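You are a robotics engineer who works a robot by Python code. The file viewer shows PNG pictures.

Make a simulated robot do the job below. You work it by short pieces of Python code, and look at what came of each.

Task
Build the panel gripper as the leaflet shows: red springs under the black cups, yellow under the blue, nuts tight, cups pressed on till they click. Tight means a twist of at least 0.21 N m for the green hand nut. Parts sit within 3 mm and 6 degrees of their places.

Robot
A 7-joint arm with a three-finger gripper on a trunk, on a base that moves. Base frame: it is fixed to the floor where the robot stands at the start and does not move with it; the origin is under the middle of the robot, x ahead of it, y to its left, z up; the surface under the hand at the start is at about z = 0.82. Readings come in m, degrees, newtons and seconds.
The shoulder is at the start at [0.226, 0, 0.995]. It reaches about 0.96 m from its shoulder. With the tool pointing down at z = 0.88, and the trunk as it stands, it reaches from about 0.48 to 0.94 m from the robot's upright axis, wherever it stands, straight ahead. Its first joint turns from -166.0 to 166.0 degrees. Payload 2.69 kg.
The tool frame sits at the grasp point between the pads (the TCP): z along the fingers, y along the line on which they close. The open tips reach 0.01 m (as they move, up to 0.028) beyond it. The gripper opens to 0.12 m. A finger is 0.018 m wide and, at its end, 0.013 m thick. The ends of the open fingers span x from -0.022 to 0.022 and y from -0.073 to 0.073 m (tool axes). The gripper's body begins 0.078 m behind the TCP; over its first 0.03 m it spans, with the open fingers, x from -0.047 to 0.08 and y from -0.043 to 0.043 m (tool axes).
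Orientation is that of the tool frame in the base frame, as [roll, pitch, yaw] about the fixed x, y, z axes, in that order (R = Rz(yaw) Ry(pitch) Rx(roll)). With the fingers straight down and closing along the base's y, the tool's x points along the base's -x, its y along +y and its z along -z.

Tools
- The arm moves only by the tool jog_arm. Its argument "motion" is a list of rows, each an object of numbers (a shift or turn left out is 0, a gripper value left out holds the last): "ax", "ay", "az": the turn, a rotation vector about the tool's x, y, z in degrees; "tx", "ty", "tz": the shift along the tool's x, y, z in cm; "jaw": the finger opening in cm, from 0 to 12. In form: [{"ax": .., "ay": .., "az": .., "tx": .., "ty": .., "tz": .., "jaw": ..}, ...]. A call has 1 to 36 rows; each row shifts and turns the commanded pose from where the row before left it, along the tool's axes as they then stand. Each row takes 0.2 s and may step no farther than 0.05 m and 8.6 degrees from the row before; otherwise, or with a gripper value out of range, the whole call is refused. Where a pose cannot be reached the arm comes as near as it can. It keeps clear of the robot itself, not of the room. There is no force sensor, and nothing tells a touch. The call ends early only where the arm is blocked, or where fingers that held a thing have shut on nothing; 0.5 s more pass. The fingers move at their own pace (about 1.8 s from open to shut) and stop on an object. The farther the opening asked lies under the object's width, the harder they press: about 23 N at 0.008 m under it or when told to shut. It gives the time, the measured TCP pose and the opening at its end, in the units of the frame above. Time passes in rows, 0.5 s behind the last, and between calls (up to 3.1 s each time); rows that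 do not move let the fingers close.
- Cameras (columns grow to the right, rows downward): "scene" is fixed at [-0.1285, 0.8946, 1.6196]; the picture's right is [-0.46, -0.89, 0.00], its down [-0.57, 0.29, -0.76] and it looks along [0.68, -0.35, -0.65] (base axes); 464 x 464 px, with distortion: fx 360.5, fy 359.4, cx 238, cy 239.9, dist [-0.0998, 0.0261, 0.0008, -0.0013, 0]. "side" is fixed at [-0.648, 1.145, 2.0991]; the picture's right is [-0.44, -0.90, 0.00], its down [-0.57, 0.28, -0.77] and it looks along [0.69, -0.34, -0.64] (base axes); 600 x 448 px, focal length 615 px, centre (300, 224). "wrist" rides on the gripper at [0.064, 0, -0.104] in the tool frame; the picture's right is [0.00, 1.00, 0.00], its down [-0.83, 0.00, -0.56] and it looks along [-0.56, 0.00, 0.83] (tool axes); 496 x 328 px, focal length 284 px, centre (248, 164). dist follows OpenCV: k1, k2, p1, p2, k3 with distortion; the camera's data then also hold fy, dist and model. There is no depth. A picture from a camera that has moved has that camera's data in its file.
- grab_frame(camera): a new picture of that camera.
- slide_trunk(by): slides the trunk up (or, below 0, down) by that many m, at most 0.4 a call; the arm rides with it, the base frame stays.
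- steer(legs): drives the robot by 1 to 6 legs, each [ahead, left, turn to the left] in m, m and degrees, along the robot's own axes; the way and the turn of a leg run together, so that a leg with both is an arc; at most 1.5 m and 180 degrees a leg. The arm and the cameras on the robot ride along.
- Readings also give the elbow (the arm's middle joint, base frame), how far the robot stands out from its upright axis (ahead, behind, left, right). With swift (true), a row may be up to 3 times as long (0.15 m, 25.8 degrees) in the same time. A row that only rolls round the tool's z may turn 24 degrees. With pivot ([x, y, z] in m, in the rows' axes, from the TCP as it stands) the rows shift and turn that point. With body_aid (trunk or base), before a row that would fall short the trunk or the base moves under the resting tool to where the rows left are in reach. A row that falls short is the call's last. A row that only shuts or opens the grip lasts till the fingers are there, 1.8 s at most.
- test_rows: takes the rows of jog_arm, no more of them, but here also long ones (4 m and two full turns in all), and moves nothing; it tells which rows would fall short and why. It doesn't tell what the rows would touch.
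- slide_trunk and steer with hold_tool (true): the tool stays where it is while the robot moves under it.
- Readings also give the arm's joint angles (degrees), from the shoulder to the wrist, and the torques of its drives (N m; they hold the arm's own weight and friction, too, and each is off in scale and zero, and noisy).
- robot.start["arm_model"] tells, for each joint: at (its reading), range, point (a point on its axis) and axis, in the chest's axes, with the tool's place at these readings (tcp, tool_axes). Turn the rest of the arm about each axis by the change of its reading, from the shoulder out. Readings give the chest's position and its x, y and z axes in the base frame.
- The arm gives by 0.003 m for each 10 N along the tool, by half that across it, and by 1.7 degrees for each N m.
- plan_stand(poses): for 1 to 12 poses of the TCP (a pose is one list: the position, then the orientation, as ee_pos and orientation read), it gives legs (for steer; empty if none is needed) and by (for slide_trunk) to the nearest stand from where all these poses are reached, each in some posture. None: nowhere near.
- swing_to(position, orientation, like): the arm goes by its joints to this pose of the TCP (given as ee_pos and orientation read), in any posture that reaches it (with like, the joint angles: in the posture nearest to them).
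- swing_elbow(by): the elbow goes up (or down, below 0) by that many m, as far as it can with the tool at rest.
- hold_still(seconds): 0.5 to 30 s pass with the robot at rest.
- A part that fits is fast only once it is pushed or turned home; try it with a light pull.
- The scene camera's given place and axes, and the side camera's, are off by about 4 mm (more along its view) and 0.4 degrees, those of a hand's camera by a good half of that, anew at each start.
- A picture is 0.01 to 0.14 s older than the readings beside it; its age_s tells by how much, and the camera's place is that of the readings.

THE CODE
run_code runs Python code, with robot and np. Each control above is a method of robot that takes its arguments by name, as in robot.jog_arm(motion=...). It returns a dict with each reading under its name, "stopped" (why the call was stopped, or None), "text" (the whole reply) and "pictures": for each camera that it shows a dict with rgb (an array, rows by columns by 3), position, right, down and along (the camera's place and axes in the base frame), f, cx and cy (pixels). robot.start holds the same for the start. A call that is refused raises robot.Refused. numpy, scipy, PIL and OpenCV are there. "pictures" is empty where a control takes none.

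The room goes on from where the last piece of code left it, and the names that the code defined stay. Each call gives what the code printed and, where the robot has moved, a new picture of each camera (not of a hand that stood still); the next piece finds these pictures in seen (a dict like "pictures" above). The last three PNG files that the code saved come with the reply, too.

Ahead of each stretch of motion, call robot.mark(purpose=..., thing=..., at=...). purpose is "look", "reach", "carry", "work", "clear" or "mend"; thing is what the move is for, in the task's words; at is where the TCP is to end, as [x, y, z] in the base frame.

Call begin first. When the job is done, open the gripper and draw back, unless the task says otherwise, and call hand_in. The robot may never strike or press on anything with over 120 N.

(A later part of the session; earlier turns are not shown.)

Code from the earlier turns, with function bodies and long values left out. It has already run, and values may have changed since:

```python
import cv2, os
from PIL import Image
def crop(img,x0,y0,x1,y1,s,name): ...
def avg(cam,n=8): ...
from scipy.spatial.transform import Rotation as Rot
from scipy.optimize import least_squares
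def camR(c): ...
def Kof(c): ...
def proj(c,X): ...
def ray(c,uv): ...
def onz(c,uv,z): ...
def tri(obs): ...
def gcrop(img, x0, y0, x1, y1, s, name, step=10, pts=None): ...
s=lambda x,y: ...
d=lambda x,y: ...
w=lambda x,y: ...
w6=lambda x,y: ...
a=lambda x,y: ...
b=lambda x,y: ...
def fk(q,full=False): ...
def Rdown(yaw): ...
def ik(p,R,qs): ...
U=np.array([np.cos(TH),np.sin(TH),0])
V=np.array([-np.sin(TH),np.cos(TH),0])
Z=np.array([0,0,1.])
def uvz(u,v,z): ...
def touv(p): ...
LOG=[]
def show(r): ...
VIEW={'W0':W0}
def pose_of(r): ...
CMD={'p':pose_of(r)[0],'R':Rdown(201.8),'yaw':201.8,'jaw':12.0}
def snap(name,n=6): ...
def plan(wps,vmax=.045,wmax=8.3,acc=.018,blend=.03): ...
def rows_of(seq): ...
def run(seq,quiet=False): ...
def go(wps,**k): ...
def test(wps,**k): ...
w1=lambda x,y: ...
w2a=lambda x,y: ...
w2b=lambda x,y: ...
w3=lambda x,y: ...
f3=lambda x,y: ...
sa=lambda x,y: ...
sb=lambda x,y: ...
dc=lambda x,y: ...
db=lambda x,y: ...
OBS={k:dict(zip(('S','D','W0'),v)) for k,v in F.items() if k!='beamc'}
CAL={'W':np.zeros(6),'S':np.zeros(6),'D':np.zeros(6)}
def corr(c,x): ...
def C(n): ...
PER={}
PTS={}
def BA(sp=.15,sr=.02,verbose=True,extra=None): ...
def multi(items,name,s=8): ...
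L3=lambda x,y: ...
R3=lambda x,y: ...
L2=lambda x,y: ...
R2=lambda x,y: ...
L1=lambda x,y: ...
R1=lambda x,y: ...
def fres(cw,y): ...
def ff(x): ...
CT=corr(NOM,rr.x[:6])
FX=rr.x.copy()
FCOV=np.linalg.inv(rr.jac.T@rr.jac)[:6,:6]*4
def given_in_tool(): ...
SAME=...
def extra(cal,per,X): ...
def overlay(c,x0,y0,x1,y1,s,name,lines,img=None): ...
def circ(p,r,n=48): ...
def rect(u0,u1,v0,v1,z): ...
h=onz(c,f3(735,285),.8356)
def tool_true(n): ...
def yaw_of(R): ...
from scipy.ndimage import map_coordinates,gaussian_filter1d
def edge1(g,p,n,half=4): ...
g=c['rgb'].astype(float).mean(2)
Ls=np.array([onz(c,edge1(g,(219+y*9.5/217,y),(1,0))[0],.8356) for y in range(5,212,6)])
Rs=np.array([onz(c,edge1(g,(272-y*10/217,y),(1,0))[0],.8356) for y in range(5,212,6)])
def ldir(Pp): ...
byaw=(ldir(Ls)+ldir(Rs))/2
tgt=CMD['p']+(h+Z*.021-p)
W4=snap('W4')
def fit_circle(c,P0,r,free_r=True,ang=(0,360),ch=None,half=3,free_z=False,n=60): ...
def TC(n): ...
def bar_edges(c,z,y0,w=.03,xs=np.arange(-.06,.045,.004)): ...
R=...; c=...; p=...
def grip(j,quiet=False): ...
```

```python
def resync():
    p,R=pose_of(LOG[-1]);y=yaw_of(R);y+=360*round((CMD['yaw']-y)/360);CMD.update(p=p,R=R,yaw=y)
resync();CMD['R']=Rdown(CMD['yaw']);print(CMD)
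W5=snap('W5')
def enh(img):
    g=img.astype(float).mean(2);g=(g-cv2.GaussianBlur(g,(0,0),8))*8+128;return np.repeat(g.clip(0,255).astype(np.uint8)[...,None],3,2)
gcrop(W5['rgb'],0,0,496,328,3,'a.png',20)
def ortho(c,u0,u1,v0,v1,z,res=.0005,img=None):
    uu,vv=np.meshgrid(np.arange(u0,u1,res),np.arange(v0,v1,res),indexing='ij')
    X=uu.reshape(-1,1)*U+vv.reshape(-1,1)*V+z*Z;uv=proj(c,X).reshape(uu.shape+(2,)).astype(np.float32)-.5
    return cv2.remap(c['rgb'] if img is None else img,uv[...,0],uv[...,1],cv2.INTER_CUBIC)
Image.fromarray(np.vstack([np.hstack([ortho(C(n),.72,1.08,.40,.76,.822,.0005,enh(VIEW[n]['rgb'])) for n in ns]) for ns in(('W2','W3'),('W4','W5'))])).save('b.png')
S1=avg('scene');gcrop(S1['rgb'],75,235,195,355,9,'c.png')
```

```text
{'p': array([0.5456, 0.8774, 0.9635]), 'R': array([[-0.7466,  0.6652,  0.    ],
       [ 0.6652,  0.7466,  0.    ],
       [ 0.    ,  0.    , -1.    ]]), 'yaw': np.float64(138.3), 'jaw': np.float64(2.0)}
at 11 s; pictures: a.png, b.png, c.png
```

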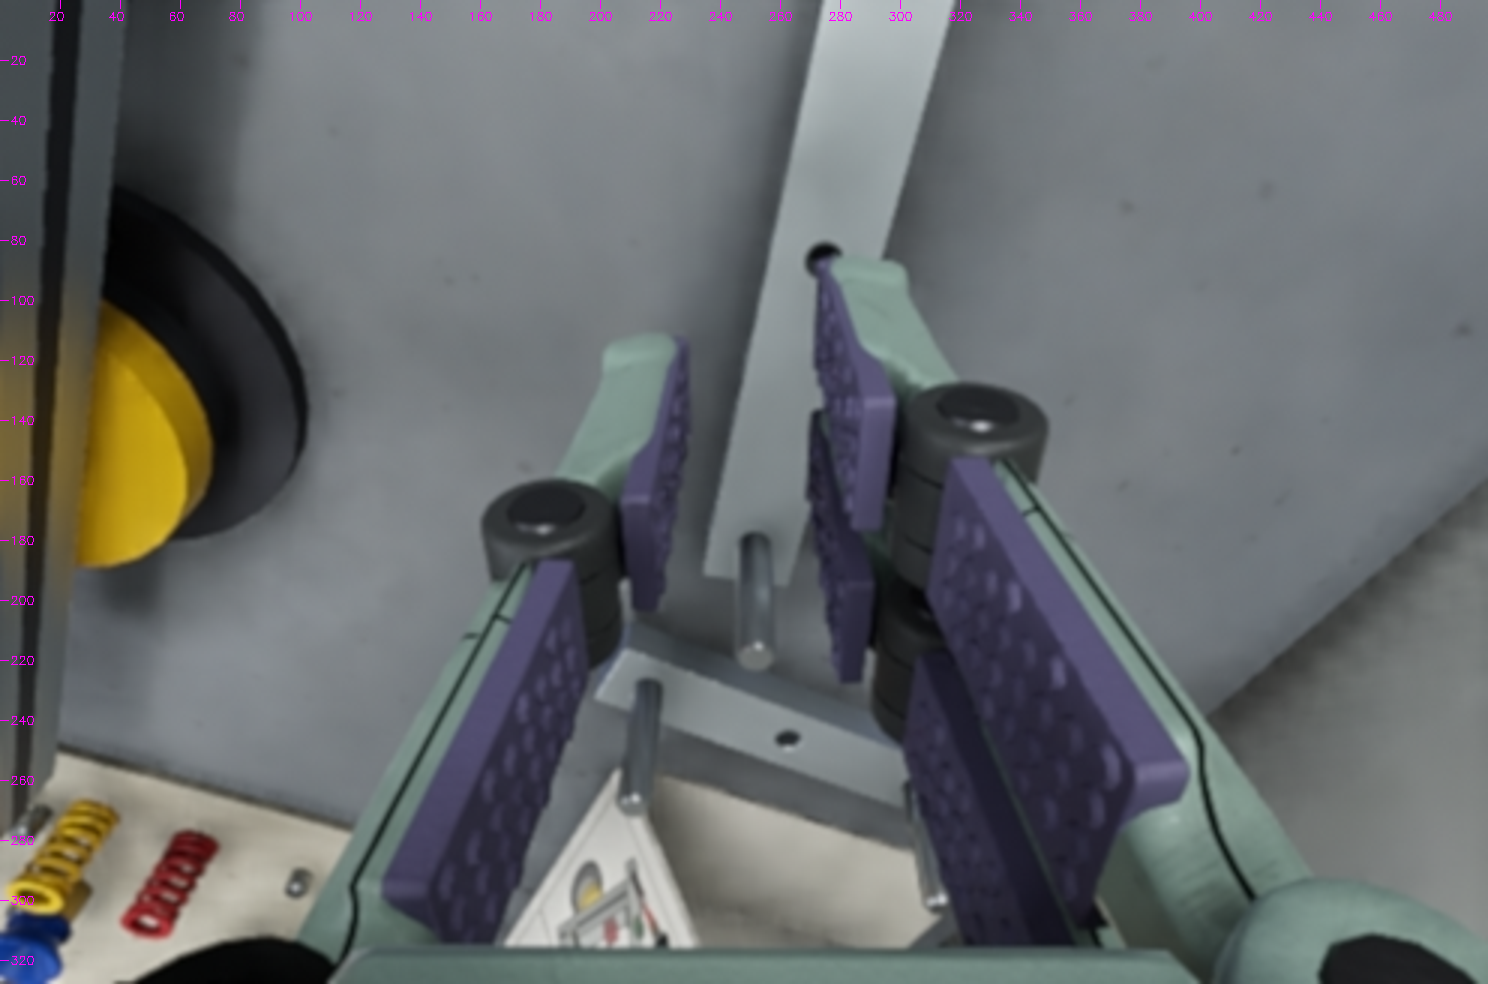

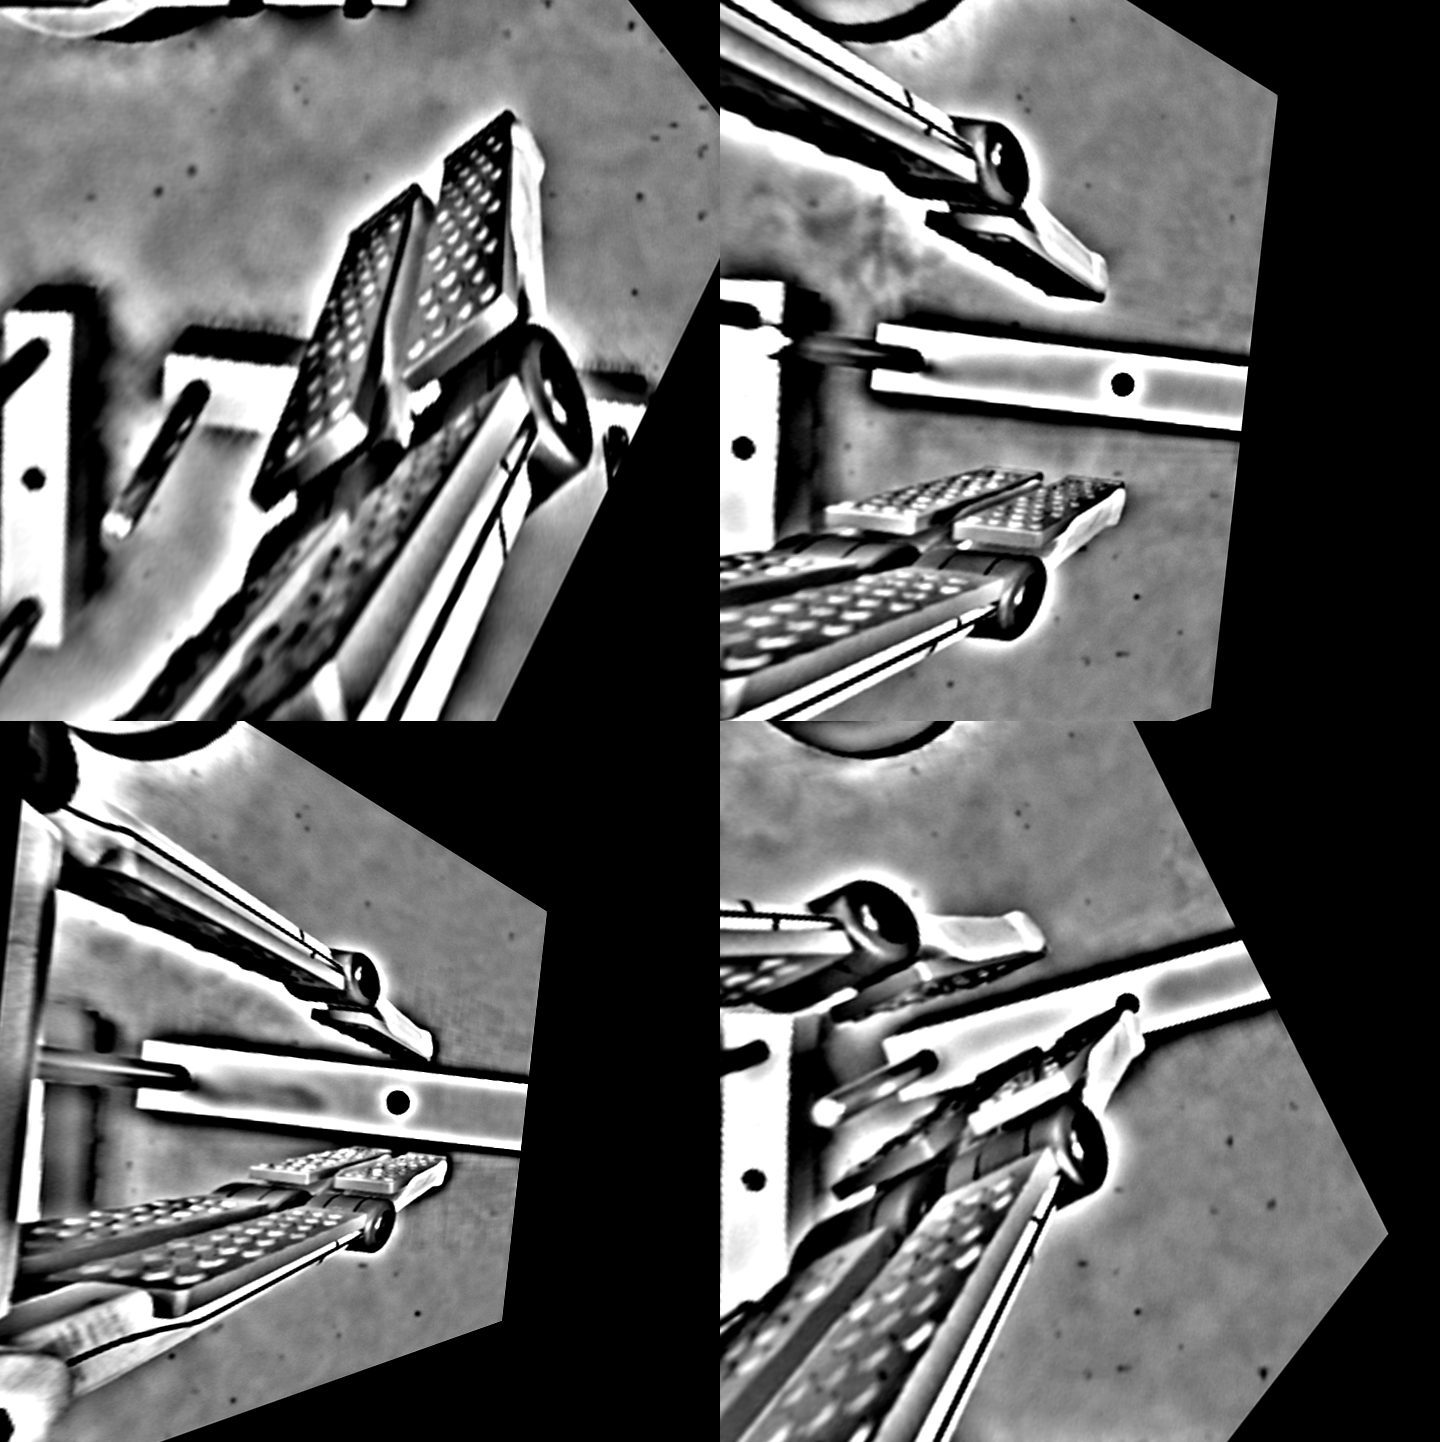

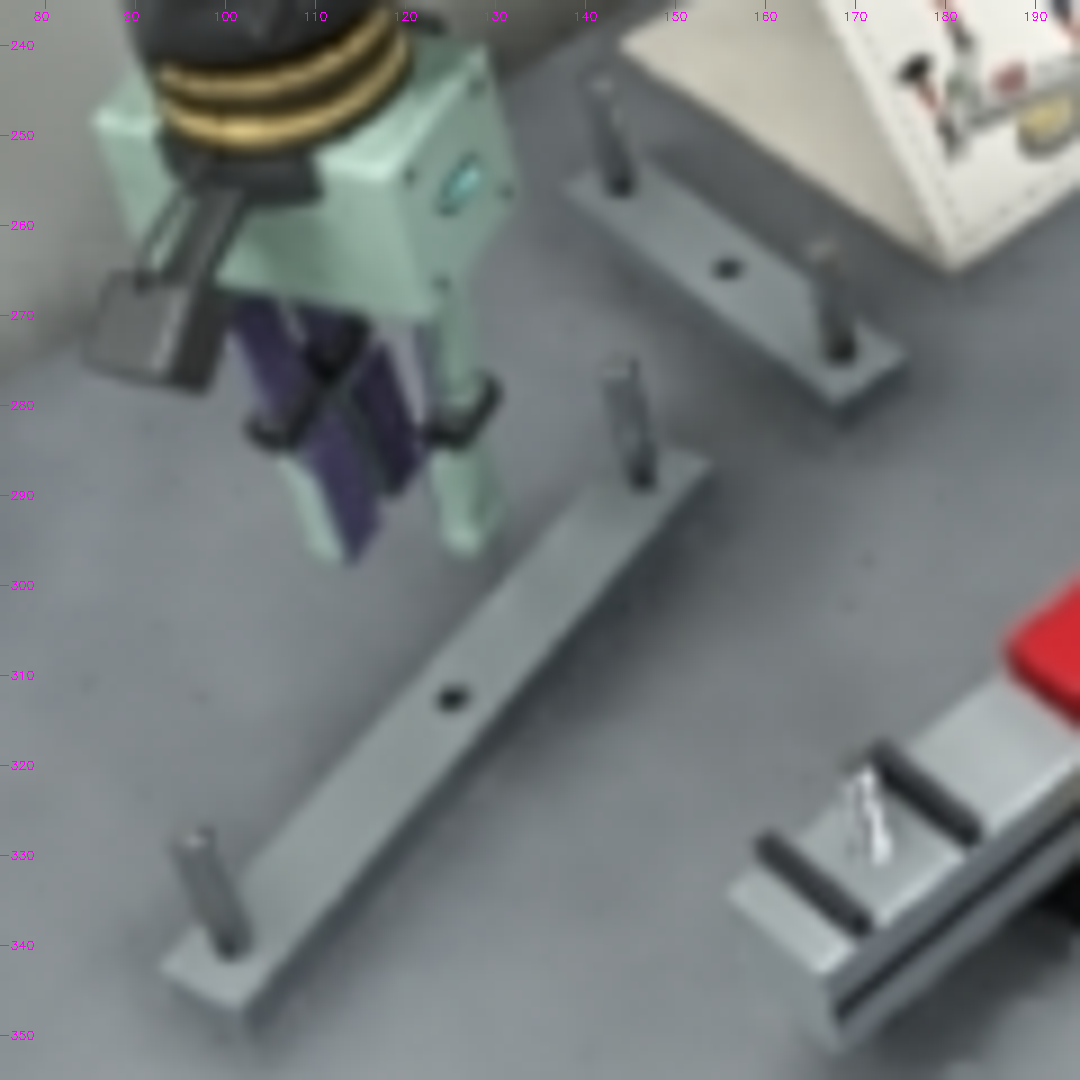

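```python
from scipy.ndimage import maximum_filter
def specks(img,thr=1.0):
    f=img.astype(np.float32);g=f.mean(2)
    D=cv2.GaussianBlur(g,(0,0),3.2)-cv2.GaussianBlur(g,(0,0),1.3)
    sm=cv2.GaussianBlur(g,(0,0),1.0);med=cv2.medianBlur(g.astype(np.uint8),11).astype(np.float32)
    gm=np.hypot(cv2.Sobel(med,5,1,0),cv2.Sobel(med,5,0,1))/8
    sat=cv2.GaussianBlur(f.max(2)-f.min(2),(0,0),2)/(sm+1)
    ok=(maximum_filter(gm,11)<3.0)&(maximum_filter(sat,9)<.16)&(med>55)
    ys,xs=np.nonzero((D==maximum_filter(D,7))&(D>thr)&ok);out=[]
    for y,x in zip(ys,xs):
        if min(x,y)<6 or x>img.shape[1]-7 or y>img.shape[0]-7: continue
        H=np.array([[D[y,x+1]-2*D[y,x]+D[y,x-1],(D[y+1,x+1]-D[y+1,x-1]-D[y-1,x+1]+D[y-1,x-1])/4],[0,D[y+1,x]-2*D[y,x]+D[y-1,x]]]);H[1,0]=H[0,1]
        ev=np.linalg.eigvalsh(-H)
        if ev[0]<ev[1]*.25: continue
        o=-np.linalg.solve(H,[(D[y,x+1]-D[y,x-1])/2,(D[y+1,x]-D[y-1,x])/2]);out.append((x+.5+o[0],y+.5+o[1],D[y,x]))
    return np.array(out).reshape(-1,3)
ZT=.822
def match_specks(views,tol=.003):
    for k in [k for k in OBS if k.startswith('sp')]: del OBS[k]
    cl=[]
    for v in views:
        c=C(v)
        for x,y,a_ in specks(c['rgb']):
            X=onz(c,(x,y),ZT);q=touv(X)
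            if not(.485<q[0]<1.09) or q[1]<.28 or np.linalg.norm(X-c['position'])>.5: continue
            for k in cl:
                if np.linalg.norm(np.mean(k['X'],0)-X)<tol and v not in k['o']: k['X'].append(X);k['o'][v]=(x,y);break
            else: cl.append(dict(X=[X],o={v:(x,y)}))
    cl=[k for k in cl if len(k['o'])>1]
    for i,k in enumerate(cl): OBS['sp%d'%i]=k['o'];PTS['sp%d'%i]=np.mean(k['X'],0)
    print(len(cl),{v:sum(v in k['o'] for k in cl) for v in views})
def fproj(c,X):
    q=(X-c['position'])@np.array([c['right'],c['down'],c['along']]).T;x=q[:,:2]/q[:,2:]
    if 'dist' in c:
        k1,k2,p1,p2,_=c['dist'];r2=(x**2).sum(1,keepdims=True);a_,b_=x[:,:1],x[:,1:]
        x=x*(1+k1*r2+k2*r2*r2)+np.c_[2*p1*a_*b_+p2*(r2+2*a_*a_),p1*(r2+2*b_*b_)+2*p2*a_*b_]
    return x*[c['f'],c.get('fy',c['f'])]+[c['cx'],c['cy']]
def BA2(sp=.6,sr=.08,verbose=True):
    global ZT
    names=list(OBS);wv=sorted({v for o in OBS.values() for v in o if v[0]=='W'},key=lambda s:int(s[1:]))
    groups=[g_ for g_ in SAME+[[n for n in names if n.startswith('sp')]] if any(n in OBS for n in g_)];groups+=[[n] for n in names if not any(n in g_ for g_ in groups)]
    gi=np.array([[j for j,g_ in enumerate(groups) if n in g_][0] for n in names])
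    X0=np.array([PTS[n] if n in PTS else tri([(C(v),uv) for v,uv in OBS[n].items()])[0] for n in names])*1000
    z0=np.array([X0[gi==j,2].mean() for j in range(len(groups))])
    by={v:(np.array([i for i,n in enumerate(names) if v in OBS[n]]),np.array([OBS[n][v] for n in names if v in OBS[n]])) for v in wv+['S','D']}
    sg=np.array([.2 if n.startswith('sp') else .35 for n in names]);o=18+6*len(wv);N=len(names)
    G=given_in_tool();Lc=np.linalg.inv(np.linalg.cholesky(FCOV+np.diag(np.r_[[.8**2]*3,[.1**2]*3]/len(G))));Gm=G.mean(0)
    def unpack(x): return dict(W=x[:6],S=x[6:12],D=x[12:18]),{v:x[18+6*i:24+6*i] for i,v in enumerate(wv)},np.c_[x[o:o+2*N].reshape(-1,2),x[o+2*N:][gi]]/1000
    def f(x,rep=False):
        cal,per,X=unpack(x);res=[]
        for v,(ii,uv) in by.items():
            e=fproj(corr(VIEW[v],cal[v[0]]+per.get(v,0)),X[ii])-uv;res.append((e/sg[ii,None]).ravel())
            if rep: print(v,len(ii),'med',np.median(abs(e)).round(2),[(names[i],ee.round(1).tolist()) for i,ee in zip(ii,e) if abs(ee).max()>.8],per.get(v,np.zeros(0)).round(2))
        res+=[cal['W']/np.r_[[2.5]*3,[.25]*3],cal['S']/np.r_[[5]*3,[.4]*3],cal['D']/np.r_[[5]*3,[.4]*3],Lc@(cal['W']+Gm-FX[:6])]
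        for v in wv: res.append(per[v]/np.r_[[sp]*3,[sr]*3])
        return np.concatenate(res)
    x=np.r_[CAL['W'],CAL['S'],CAL['D'],np.concatenate([PER.get(v,np.zeros(6)) for v in wv]),X0[:,:2].ravel(),z0]
    for it in range(3):
        r0=f(x);J=np.array([(f(x+1e-4*e)-r0)/1e-4 for e in np.eye(len(x))]).T
        for k in range(6):
            r0=f(x);w_=1/(1+(r0/2.5)**2);H=J.T@(J*w_[:,None])+1e-6*np.eye(len(x));x=x-np.linalg.solve(H,J.T@(w_*r0))
    cal,per,X=unpack(x);CAL.update(cal);PER.update(per);PTS.update(zip(names,X));sd=np.sqrt(np.diag(np.linalg.inv(H)))
    f(x,True);ZT=PTS['sp0'][2];print('W',cal['W'],'sd',sd[:6],'table',ZT)
    if verbose:
        for n in names:
            if not n.startswith('sp'): print(n,touv(PTS[n]))
OBS['Shole']['W5']=f3(788,738);OBS['Sp2top']['W5']=f3(632,803);OBS['red1']['W5']=f3(146,920);OBS['yel1']['W5']=f3(37,895);OBS['Sc2']['W5']=f3(627,648);OBS['Sc3']['W5']=f3(595,695)
match_specks(['W1','W2','W3','W4','W5'],.004);BA2(verbose=False)
match_specks(['W1','W2','W3','W4','W5'],.0025);BA2()
```

```text
27 {'W1': 0, 'W2': 6, 'W3': 22, 'W4': 21, 'W5': 15}
W0 14 med 0.12 [] [ 0.02  0.07 -0.13  0.02 -0.03  0.08]
W1 16 med 0.28 [('r2', [-0.9, 0.4])] [-0.24  0.2   0.1   0.05  0.05 -0.03]
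W2 23 med 0.08 [('r2', [-0.0, -1.1])] [-0.31 -0.04  0.08  0.01 -0.02  0.1 ]
W3 29 med 0.12 [('Lp2top', [-0.3, -0.8]), ('sp9', [-0.2, 1.0]), ('sp16', [-0.9, -0.6])] [-0.43 -0.02  0.24  0.09 -0.06 -0.2 ]
W4 22 med 0.07 [] [ 0.45 -0.9   0.29 -0.09  0.08  0.04]
W5 21 med 0.08 [] [ 0.07  0.24 -1.16 -0.09 -0.01  0.01]
S 29 med 0.15 [] []
D 28 med 0.11 [] []
W [-0.4973 -2.3256  0.8415  0.089  -0.1732 -0.0707] sd [0.3651 0.6094 0.867  0.0625 0.0628 0.0518] table 0.8186761744291848
28 {'W1': 0, 'W2': 7, 'W3': 25, 'W4': 21, 'W5': 15}
W0 14 med 0.11 [] [ 0.02  0.09 -0.13  0.01 -0.03  0.08]
W1 16 med 0.28 [('r2', [-0.9, 0.4])] [-0.24  0.2   0.1   0.05  0.05 -0.03]
W2 24 med 0.1 [('r2', [-0.0, -1.2])] [-0.27 -0.03 -0.02  0.01 -0.02  0.11]
W3 32 med 0.1 [('Lp2top', [-0.3, -0.9]), ('sp10', [-0.2, 1.0]), ('sp17', [-0.9, -0.6])] [-0.43  0.    0.3   0.09 -0.07 -0.21]
W4 22 med 0.07 [] [ 0.4  -0.88  0.35 -0.09  0.09  0.04]
W5 21 med 0.07 [] [ 0.1   0.22 -1.05 -0.1  -0.01  0.  ]
S 29 med 0.15 [] []
D 28 med 0.11 [] []
W [-0.4898 -2.309   0.8638  0.0884 -0.1718 -0.0742] sd [0.3646 0.6087 0.865  0.0605 0.0627 0.0516] table 0.8186989270939338
m1 [0.8588 0.2704 0.8251]
m2 [0.5195 0.2725 0.8251]
m3 [ 0.5194 -0.0284  0.8251]
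m4 [ 0.8589 -0.03    0.8251]
nutA [0.8144 0.2223 0.8476]
nutB [0.6068 0.0459 0.8476]
blk1 [0.7832 0.1573 0.8629]
blk2 [0.7822 0.0132 0.8629]
blu1 [0.6835 0.1676 0.863 ]
blu2 [0.6089 0.1802 0.863 ]
red1 [0.7341 0.2323 0.8651]
red2 [0.7206 0.074  0.8651]
yel1 [0.6915 0.2344 0.8657]
yel2 [0.686  0.0157 0.8657]
Lhole [0.9122 0.6064 0.8348]
Shole [0.9426 0.4293 0.8348]
Lc2 [0.8841 0.4925 0.8348]
Lc1 [0.9094 0.7234 0.8348]
Sc2 [0.8651 0.4469 0.8348]
Sc3 [0.8639 0.4163 0.8348]
Sc1 [1.0219 0.4413 0.8348]
Lp2top [0.9005 0.506  0.8871]
Sp2top [0.8804 0.4307 0.8871]
studL [0.6771 0.5845 0.9365]
bc1 [0.6947 0.6211 0.9029]
bc2 [0.6567 0.6212 0.9029]
r1 [0.6895 0.5227 0.9199]
r2 [0.661  0.5238 0.9199]
r3 [0.6608 0.4847 0.9199]
r4 [0.6904 0.4835 0.9199]
at 11 s; pictures: none, as the robot has not moved
```

```python
c=C('W5');g=c['rgb'].astype(float).mean(2);ZB=.8348
Ls=np.array([onz(c,edge1(g,(274+y*(235-274)/191,y),(1,0),3)[0],ZB) for y in range(5,185,5)])
Rs=np.array([onz(c,edge1(g,(317.7+y*(294-317.7)/86,y),(1,0),3)[0],ZB) for y in range(5,80,5)])
h,r_,e=fit_circle(c,onz(c,f3(824,260),ZB),.0052,False,ang=(70,240));print(ldir(Ls),ldir(Rs),touv(h),e)
p,R=tool_true('W5');byaw=(2*ldir(Ls)+ldir(Rs))/3;n_=Rdown(byaw)[:,1];print((Ls-h).mean(0)@n_,(Rs-h).mean(0)@n_,touv(p-CMD['p']),yaw_of(R))
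tgt=CMD['p']+(h+Z*.017-p)
robot.mark(purpose='mend',thing='long cross bar',at=list(tgt))
go([(tgt+Z*.05,CMD['yaw']+byaw-yaw_of(R),4.4,.025),(tgt,None,None,.015)])
W6=snap('W6');c=TC('W6')
o=fit_circle(c,[0,0,.017],.0052);print(o,bar_edges(c,.017,o[0][1]))
gcrop(W6['rgb'],150,50,350,250,6,'a.png',10)
```

```text
127.56437765377973 127.78886697022511 [0.8591 0.6067 0.8348] 0.07459377387521432
-0.01543568670769331 0.01506988611408027 [0.0002 0.     0.0015] 138.27680518084077
t 13.3 stopped None pos [0.5684, 0.8846, 0.8514] ori [179.9, -0.1, 127.7] open 0.0434
  q [10.9, 99.5, -88.0, 76.6, -81.2, 94.1, -39.6] tau [-0.19, 22.34, 10.57, -0.99, -0.04, -0.2, -0.06] elbow [0.5199, 0.5277, 1.0546] base [-0.0318, 0.3351, 21.8] chest [0.0858, 0.3878, 0.9955]
  rows 7 cmd uv [0.859  0.6067 0.8503] err mm(uvz) [-0.6  0.6  1.1] deg [ 0.14 -0.02  0.04]
(array([0.0006, 0.0013, 0.017 ]), np.float64(0.005228491168102792), np.float64(0.05244781204029585)) {'y': np.float64(0.0013643247314763093), 'w': np.float64(0.030315353584943174), 'ang': np.float64(-0.10924668487220038), 'dw': np.float64(-0.0022928474480286955)}
at 13 s; pictures: scene, wrist, side, a.png
```

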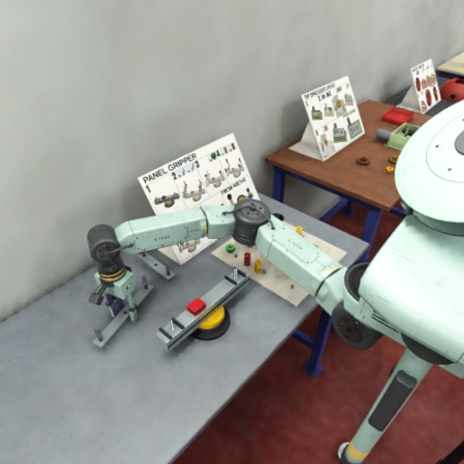

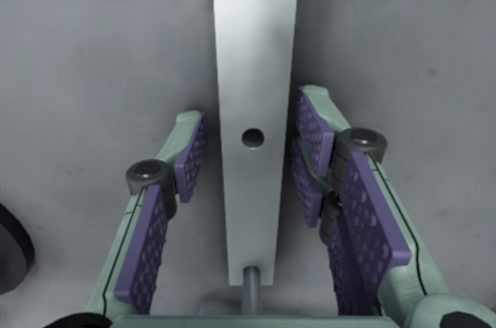

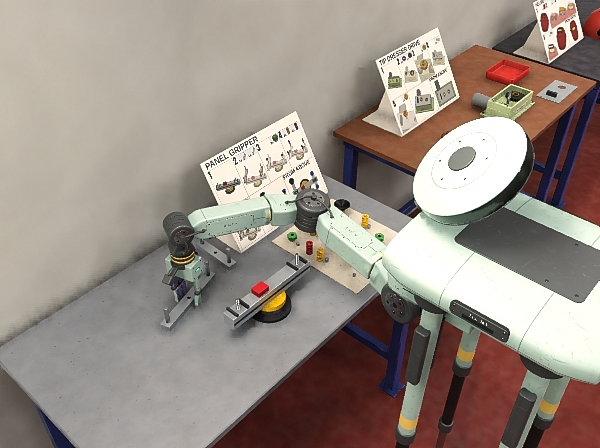

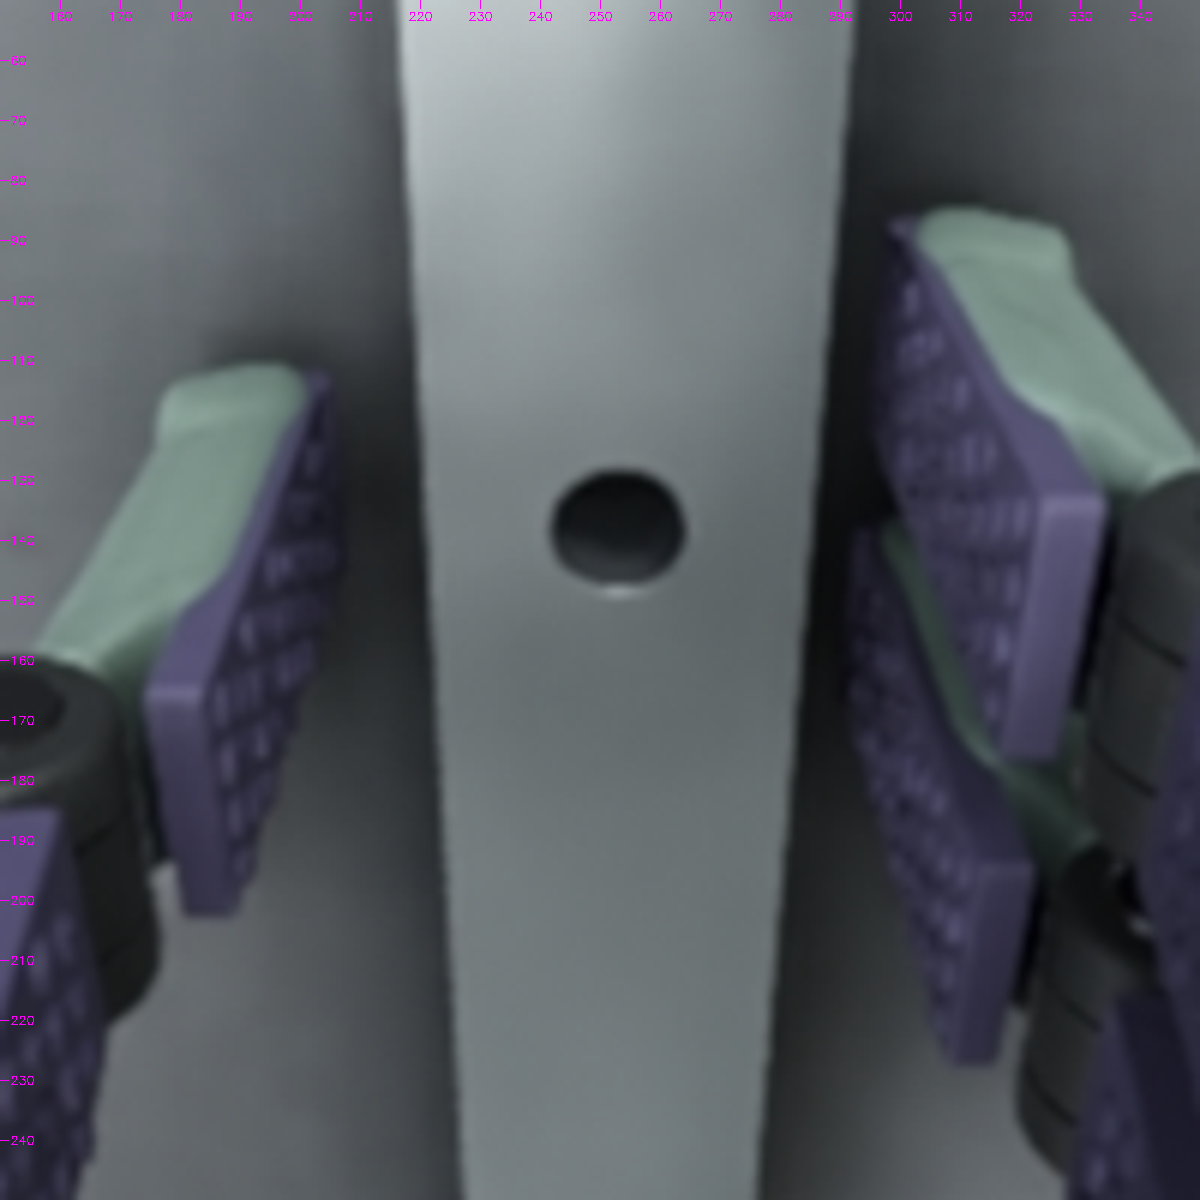

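```python
t=CMD['p']+CMD['R']@np.array([.0005,.0012,.003])
run([(t,CMD['yaw'],4.4),(t,CMD['yaw'],0.0),(t,CMD['yaw'],0.0)])
W7=snap('W7');c=TC('W7');o=fit_circle(c,[0,0,.014],.0052);print(o,bar_edges(c,.014,o[0][1],xs=np.r_[np.arange(-.07,-.03,.004),np.arange(.03,.06,.003)]))
robot.mark(purpose='carry',thing='long cross bar',at=list(uvz(.6775,.5845,.937)))
go([(CMD['p']+Z*.02,None,None,.008)],acc=.006)
W8=snap('W8');c=TC('W8');o=fit_circle(c,[0,0,.014],.0052);print(o,bar_edges(c,.014,o[0][1],xs=np.r_[np.arange(-.07,-.03,.004),np.arange(.03,.06,.003)]))
multi([(W7['rgb'],170,50,340,320),(W8['rgb'],170,50,340,320)],'a.png',4)
```

```text
t 14.4 stopped None pos [0.5687, 0.8851, 0.8483] ori [180.0, -0.1, 127.8] open 0.0299
  q [10.7, 99.3, -88.2, 76.2, -81.4, 93.8, -40.0] tau [-0.41, 22.29, 10.78, -1.27, -0.28, -0.37, -0.11] elbow [0.5202, 0.5295, 1.056] base [-0.0318, 0.3351, 21.8] chest [0.0857, 0.3878, 0.9955]
  rows 3 cmd uv [0.86   0.6075 0.8473] err mm(uvz) [-1.1  0.1  1. ] deg [0.08 0.06 0.14]
(array([ 0.0005, -0.0002,  0.014 ]), np.float64(0.005254830307262264), np.float64(0.049458584369086595)) {'y': np.float64(-5.783820038870232e-05), 'w': np.float64(0.03029176968006112), 'ang': np.float64(-0.012392056094448874), 'dw': np.float64(-0.0021947735980530625)}
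t 15.6 stopped None pos [0.569, 0.8855, 0.8685] ori [180.0, -0.1, 127.8] open 0.0299
  q [10.5, 100.8, -87.1, 75.4, -80.2, 95.3, -40.2] tau [-0.66, 23.87, 11.99, -1.71, -0.01, -0.06, -0.12] elbow [0.5185, 0.5281, 1.0647] base [-0.0318, 0.3351, 21.8] chest [0.0856, 0.3871, 0.9951]
  rows 4 cmd uv [0.86   0.6075 0.8673] err mm(uvz) [-0.7  0.4  1.2] deg [0.08 0.06 0.14]
(array([ 0.0005, -0.0001,  0.014 ]), np.float64(0.005253933182232614), np.float64(0.04552954226567539)) {'y': np.float64(-7.780517814647437e-05), 'w': np.float64(0.03019152764099472), 'ang': np.float64(0.005227006952642801), 'dw': np.float64(-0.0009991060327143324)}
at 16 s; pictures: scene, wrist, side, a.png
```

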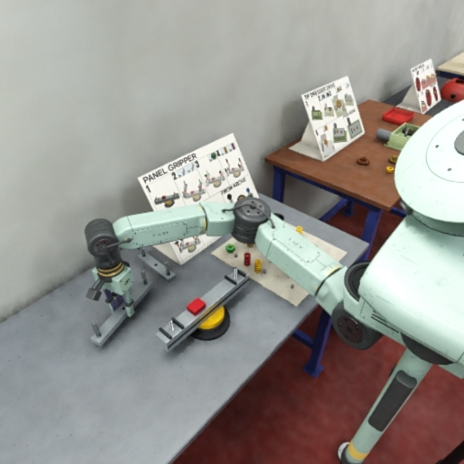

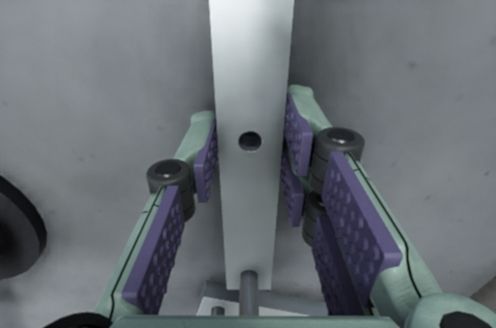

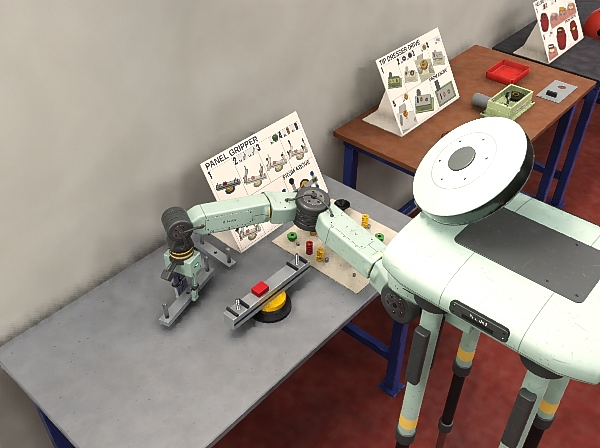

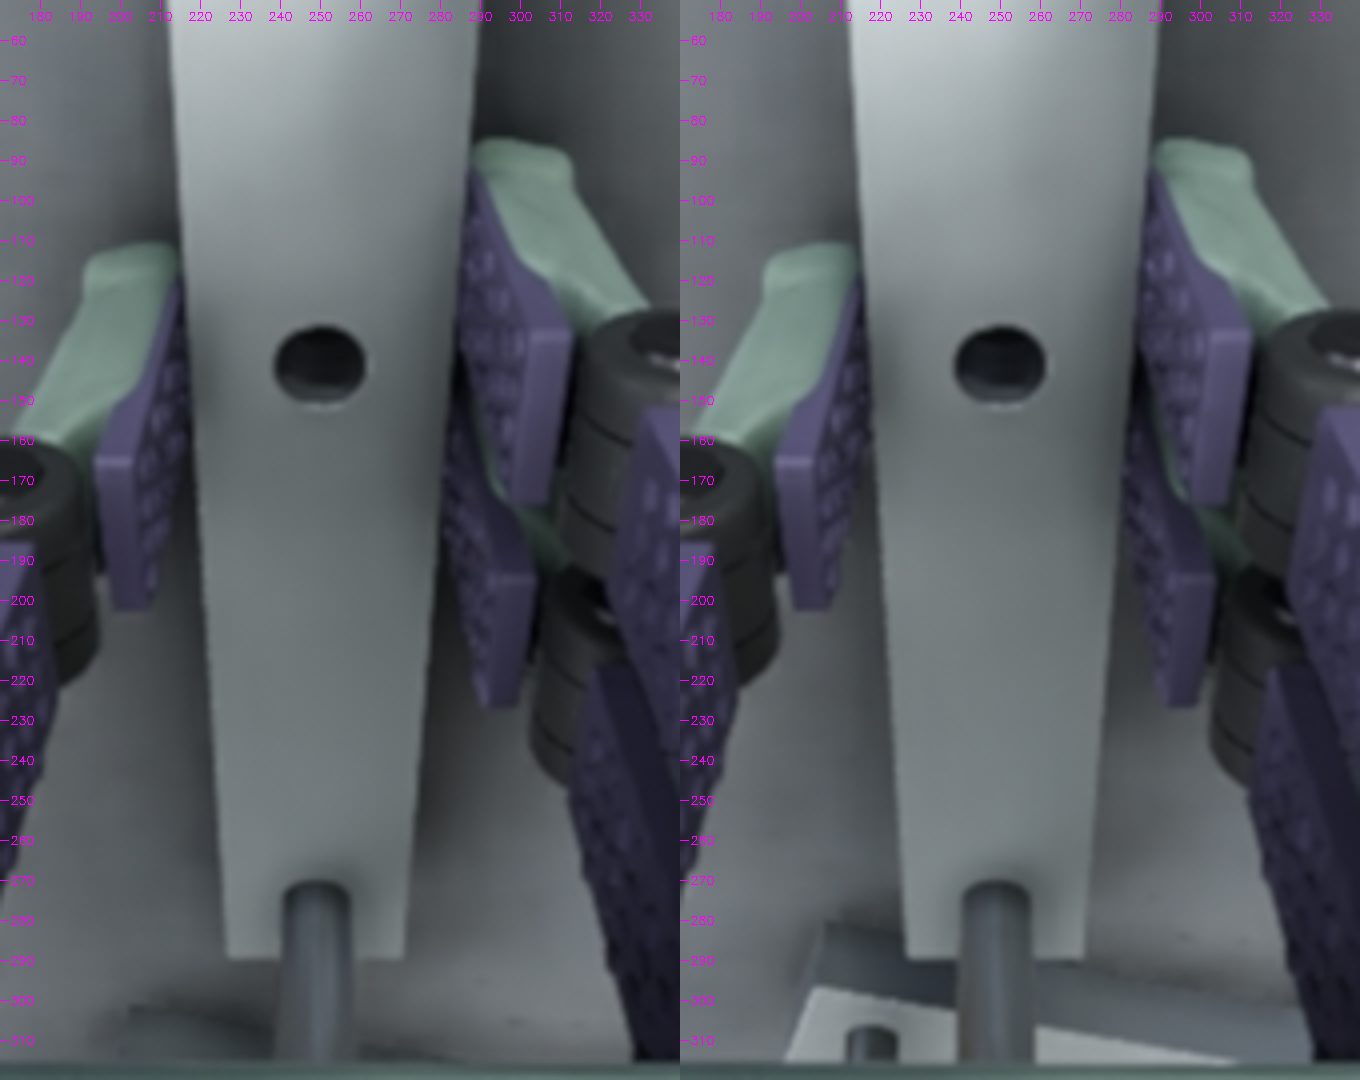

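```python
go([(uvz(.855,.608,.95),132,None),(uvz(.79,.61,.985),165,None),(uvz(.697,.609,.976),202,None)],vmax=.025,wmax=6,acc=.007,blend=.04)
W9=snap('W9');c=TC('W9');o=fit_circle(c,[0,0,.014],.0052);print(o,bar_edges(c,.014,o[0][1],xs=np.r_[np.arange(-.07,-.03,.004),np.arange(.03,.06,.003)]))
gcrop(W9['rgb'],0,0,496,328,3,'a.png',20)
```

```text
t 19.6 stopped None pos [0.4181, 0.8259, 0.9759] ori [179.7, -0.2, -158.2] open 0.0299
  q [16.5, 107.4, -71.8, 100.7, -68.8, 103.4, -90.4] tau [-0.25, 17.36, 11.39, -2.98, 0.02, -0.17, -0.01] elbow [0.5148, 0.4901, 1.1151] base [-0.0318, 0.3351, 21.8] chest [0.0851, 0.3873, 0.9955]
  rows 18 cmd uv [0.697 0.609 0.976] err mm(uvz) [ 0.   0.1 -0.1] deg [ 0.2  0.3 -0.2]
(array([0.0006, 0.    , 0.014 ]), np.float64(0.005317701789438912), np.float64(0.052942507996704)) {'y': np.float64(-5.7222589126100336e-05), 'w': np.float64(0.0300953681875921), 'ang': np.float64(-0.010922007838917594), 'dw': np.float64(0.00023753508732152307)}
at 20 s; pictures: scene, wrist, side, a.png
```

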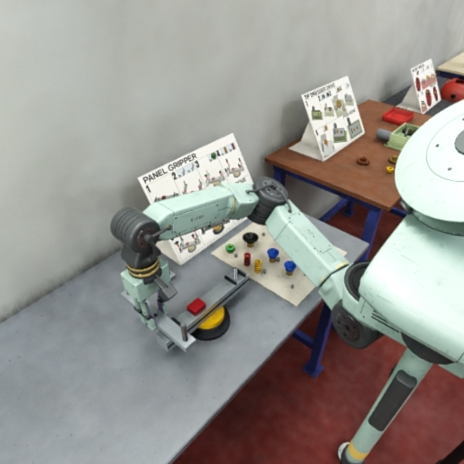

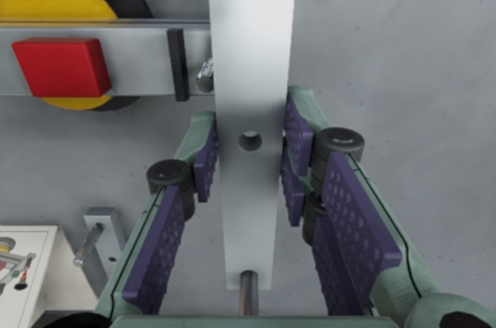

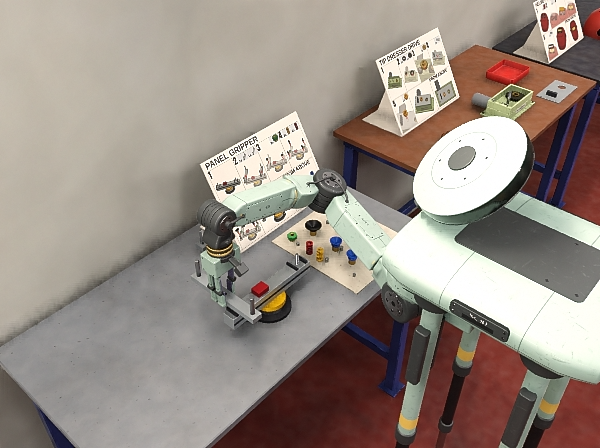

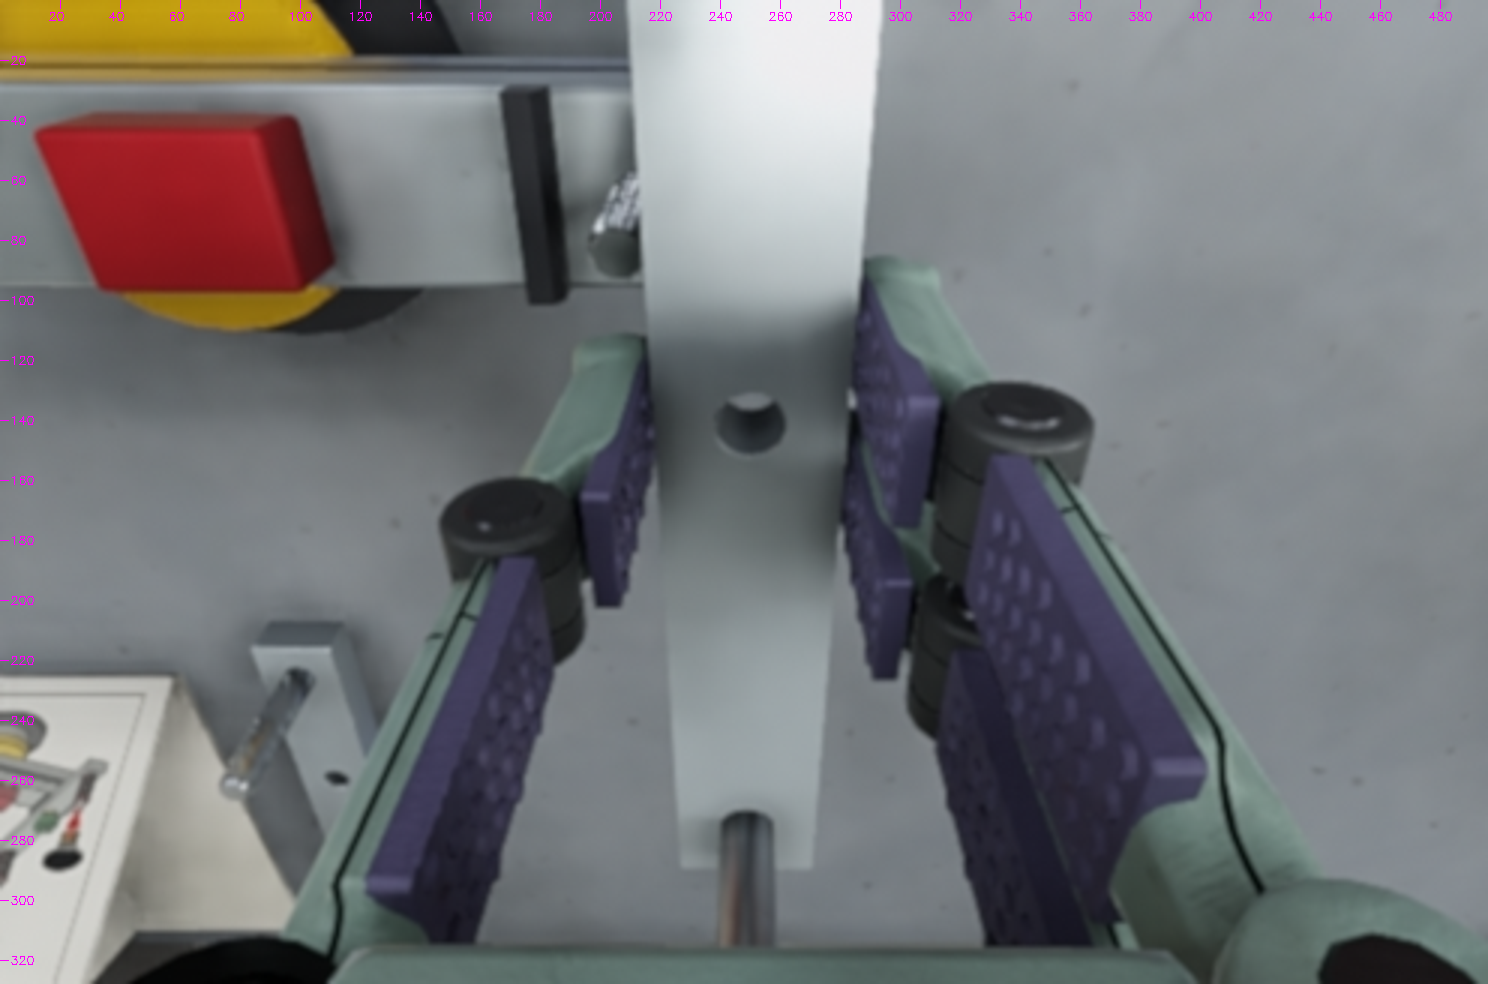

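```python
multi([(W9['rgb'],160,20,225,110),(W9['rgb'],230,120,270,165)],'a.png',12)
multi([(W9['rgb'],5,25,120,110),(W9['rgb'],65,200,130,275)],'b.png',8)
c=C('W9');print(proj(c,PTS['studL']))
```

```text
[203.9661  86.1399]
at 20 s; pictures: a.png, b.png
```

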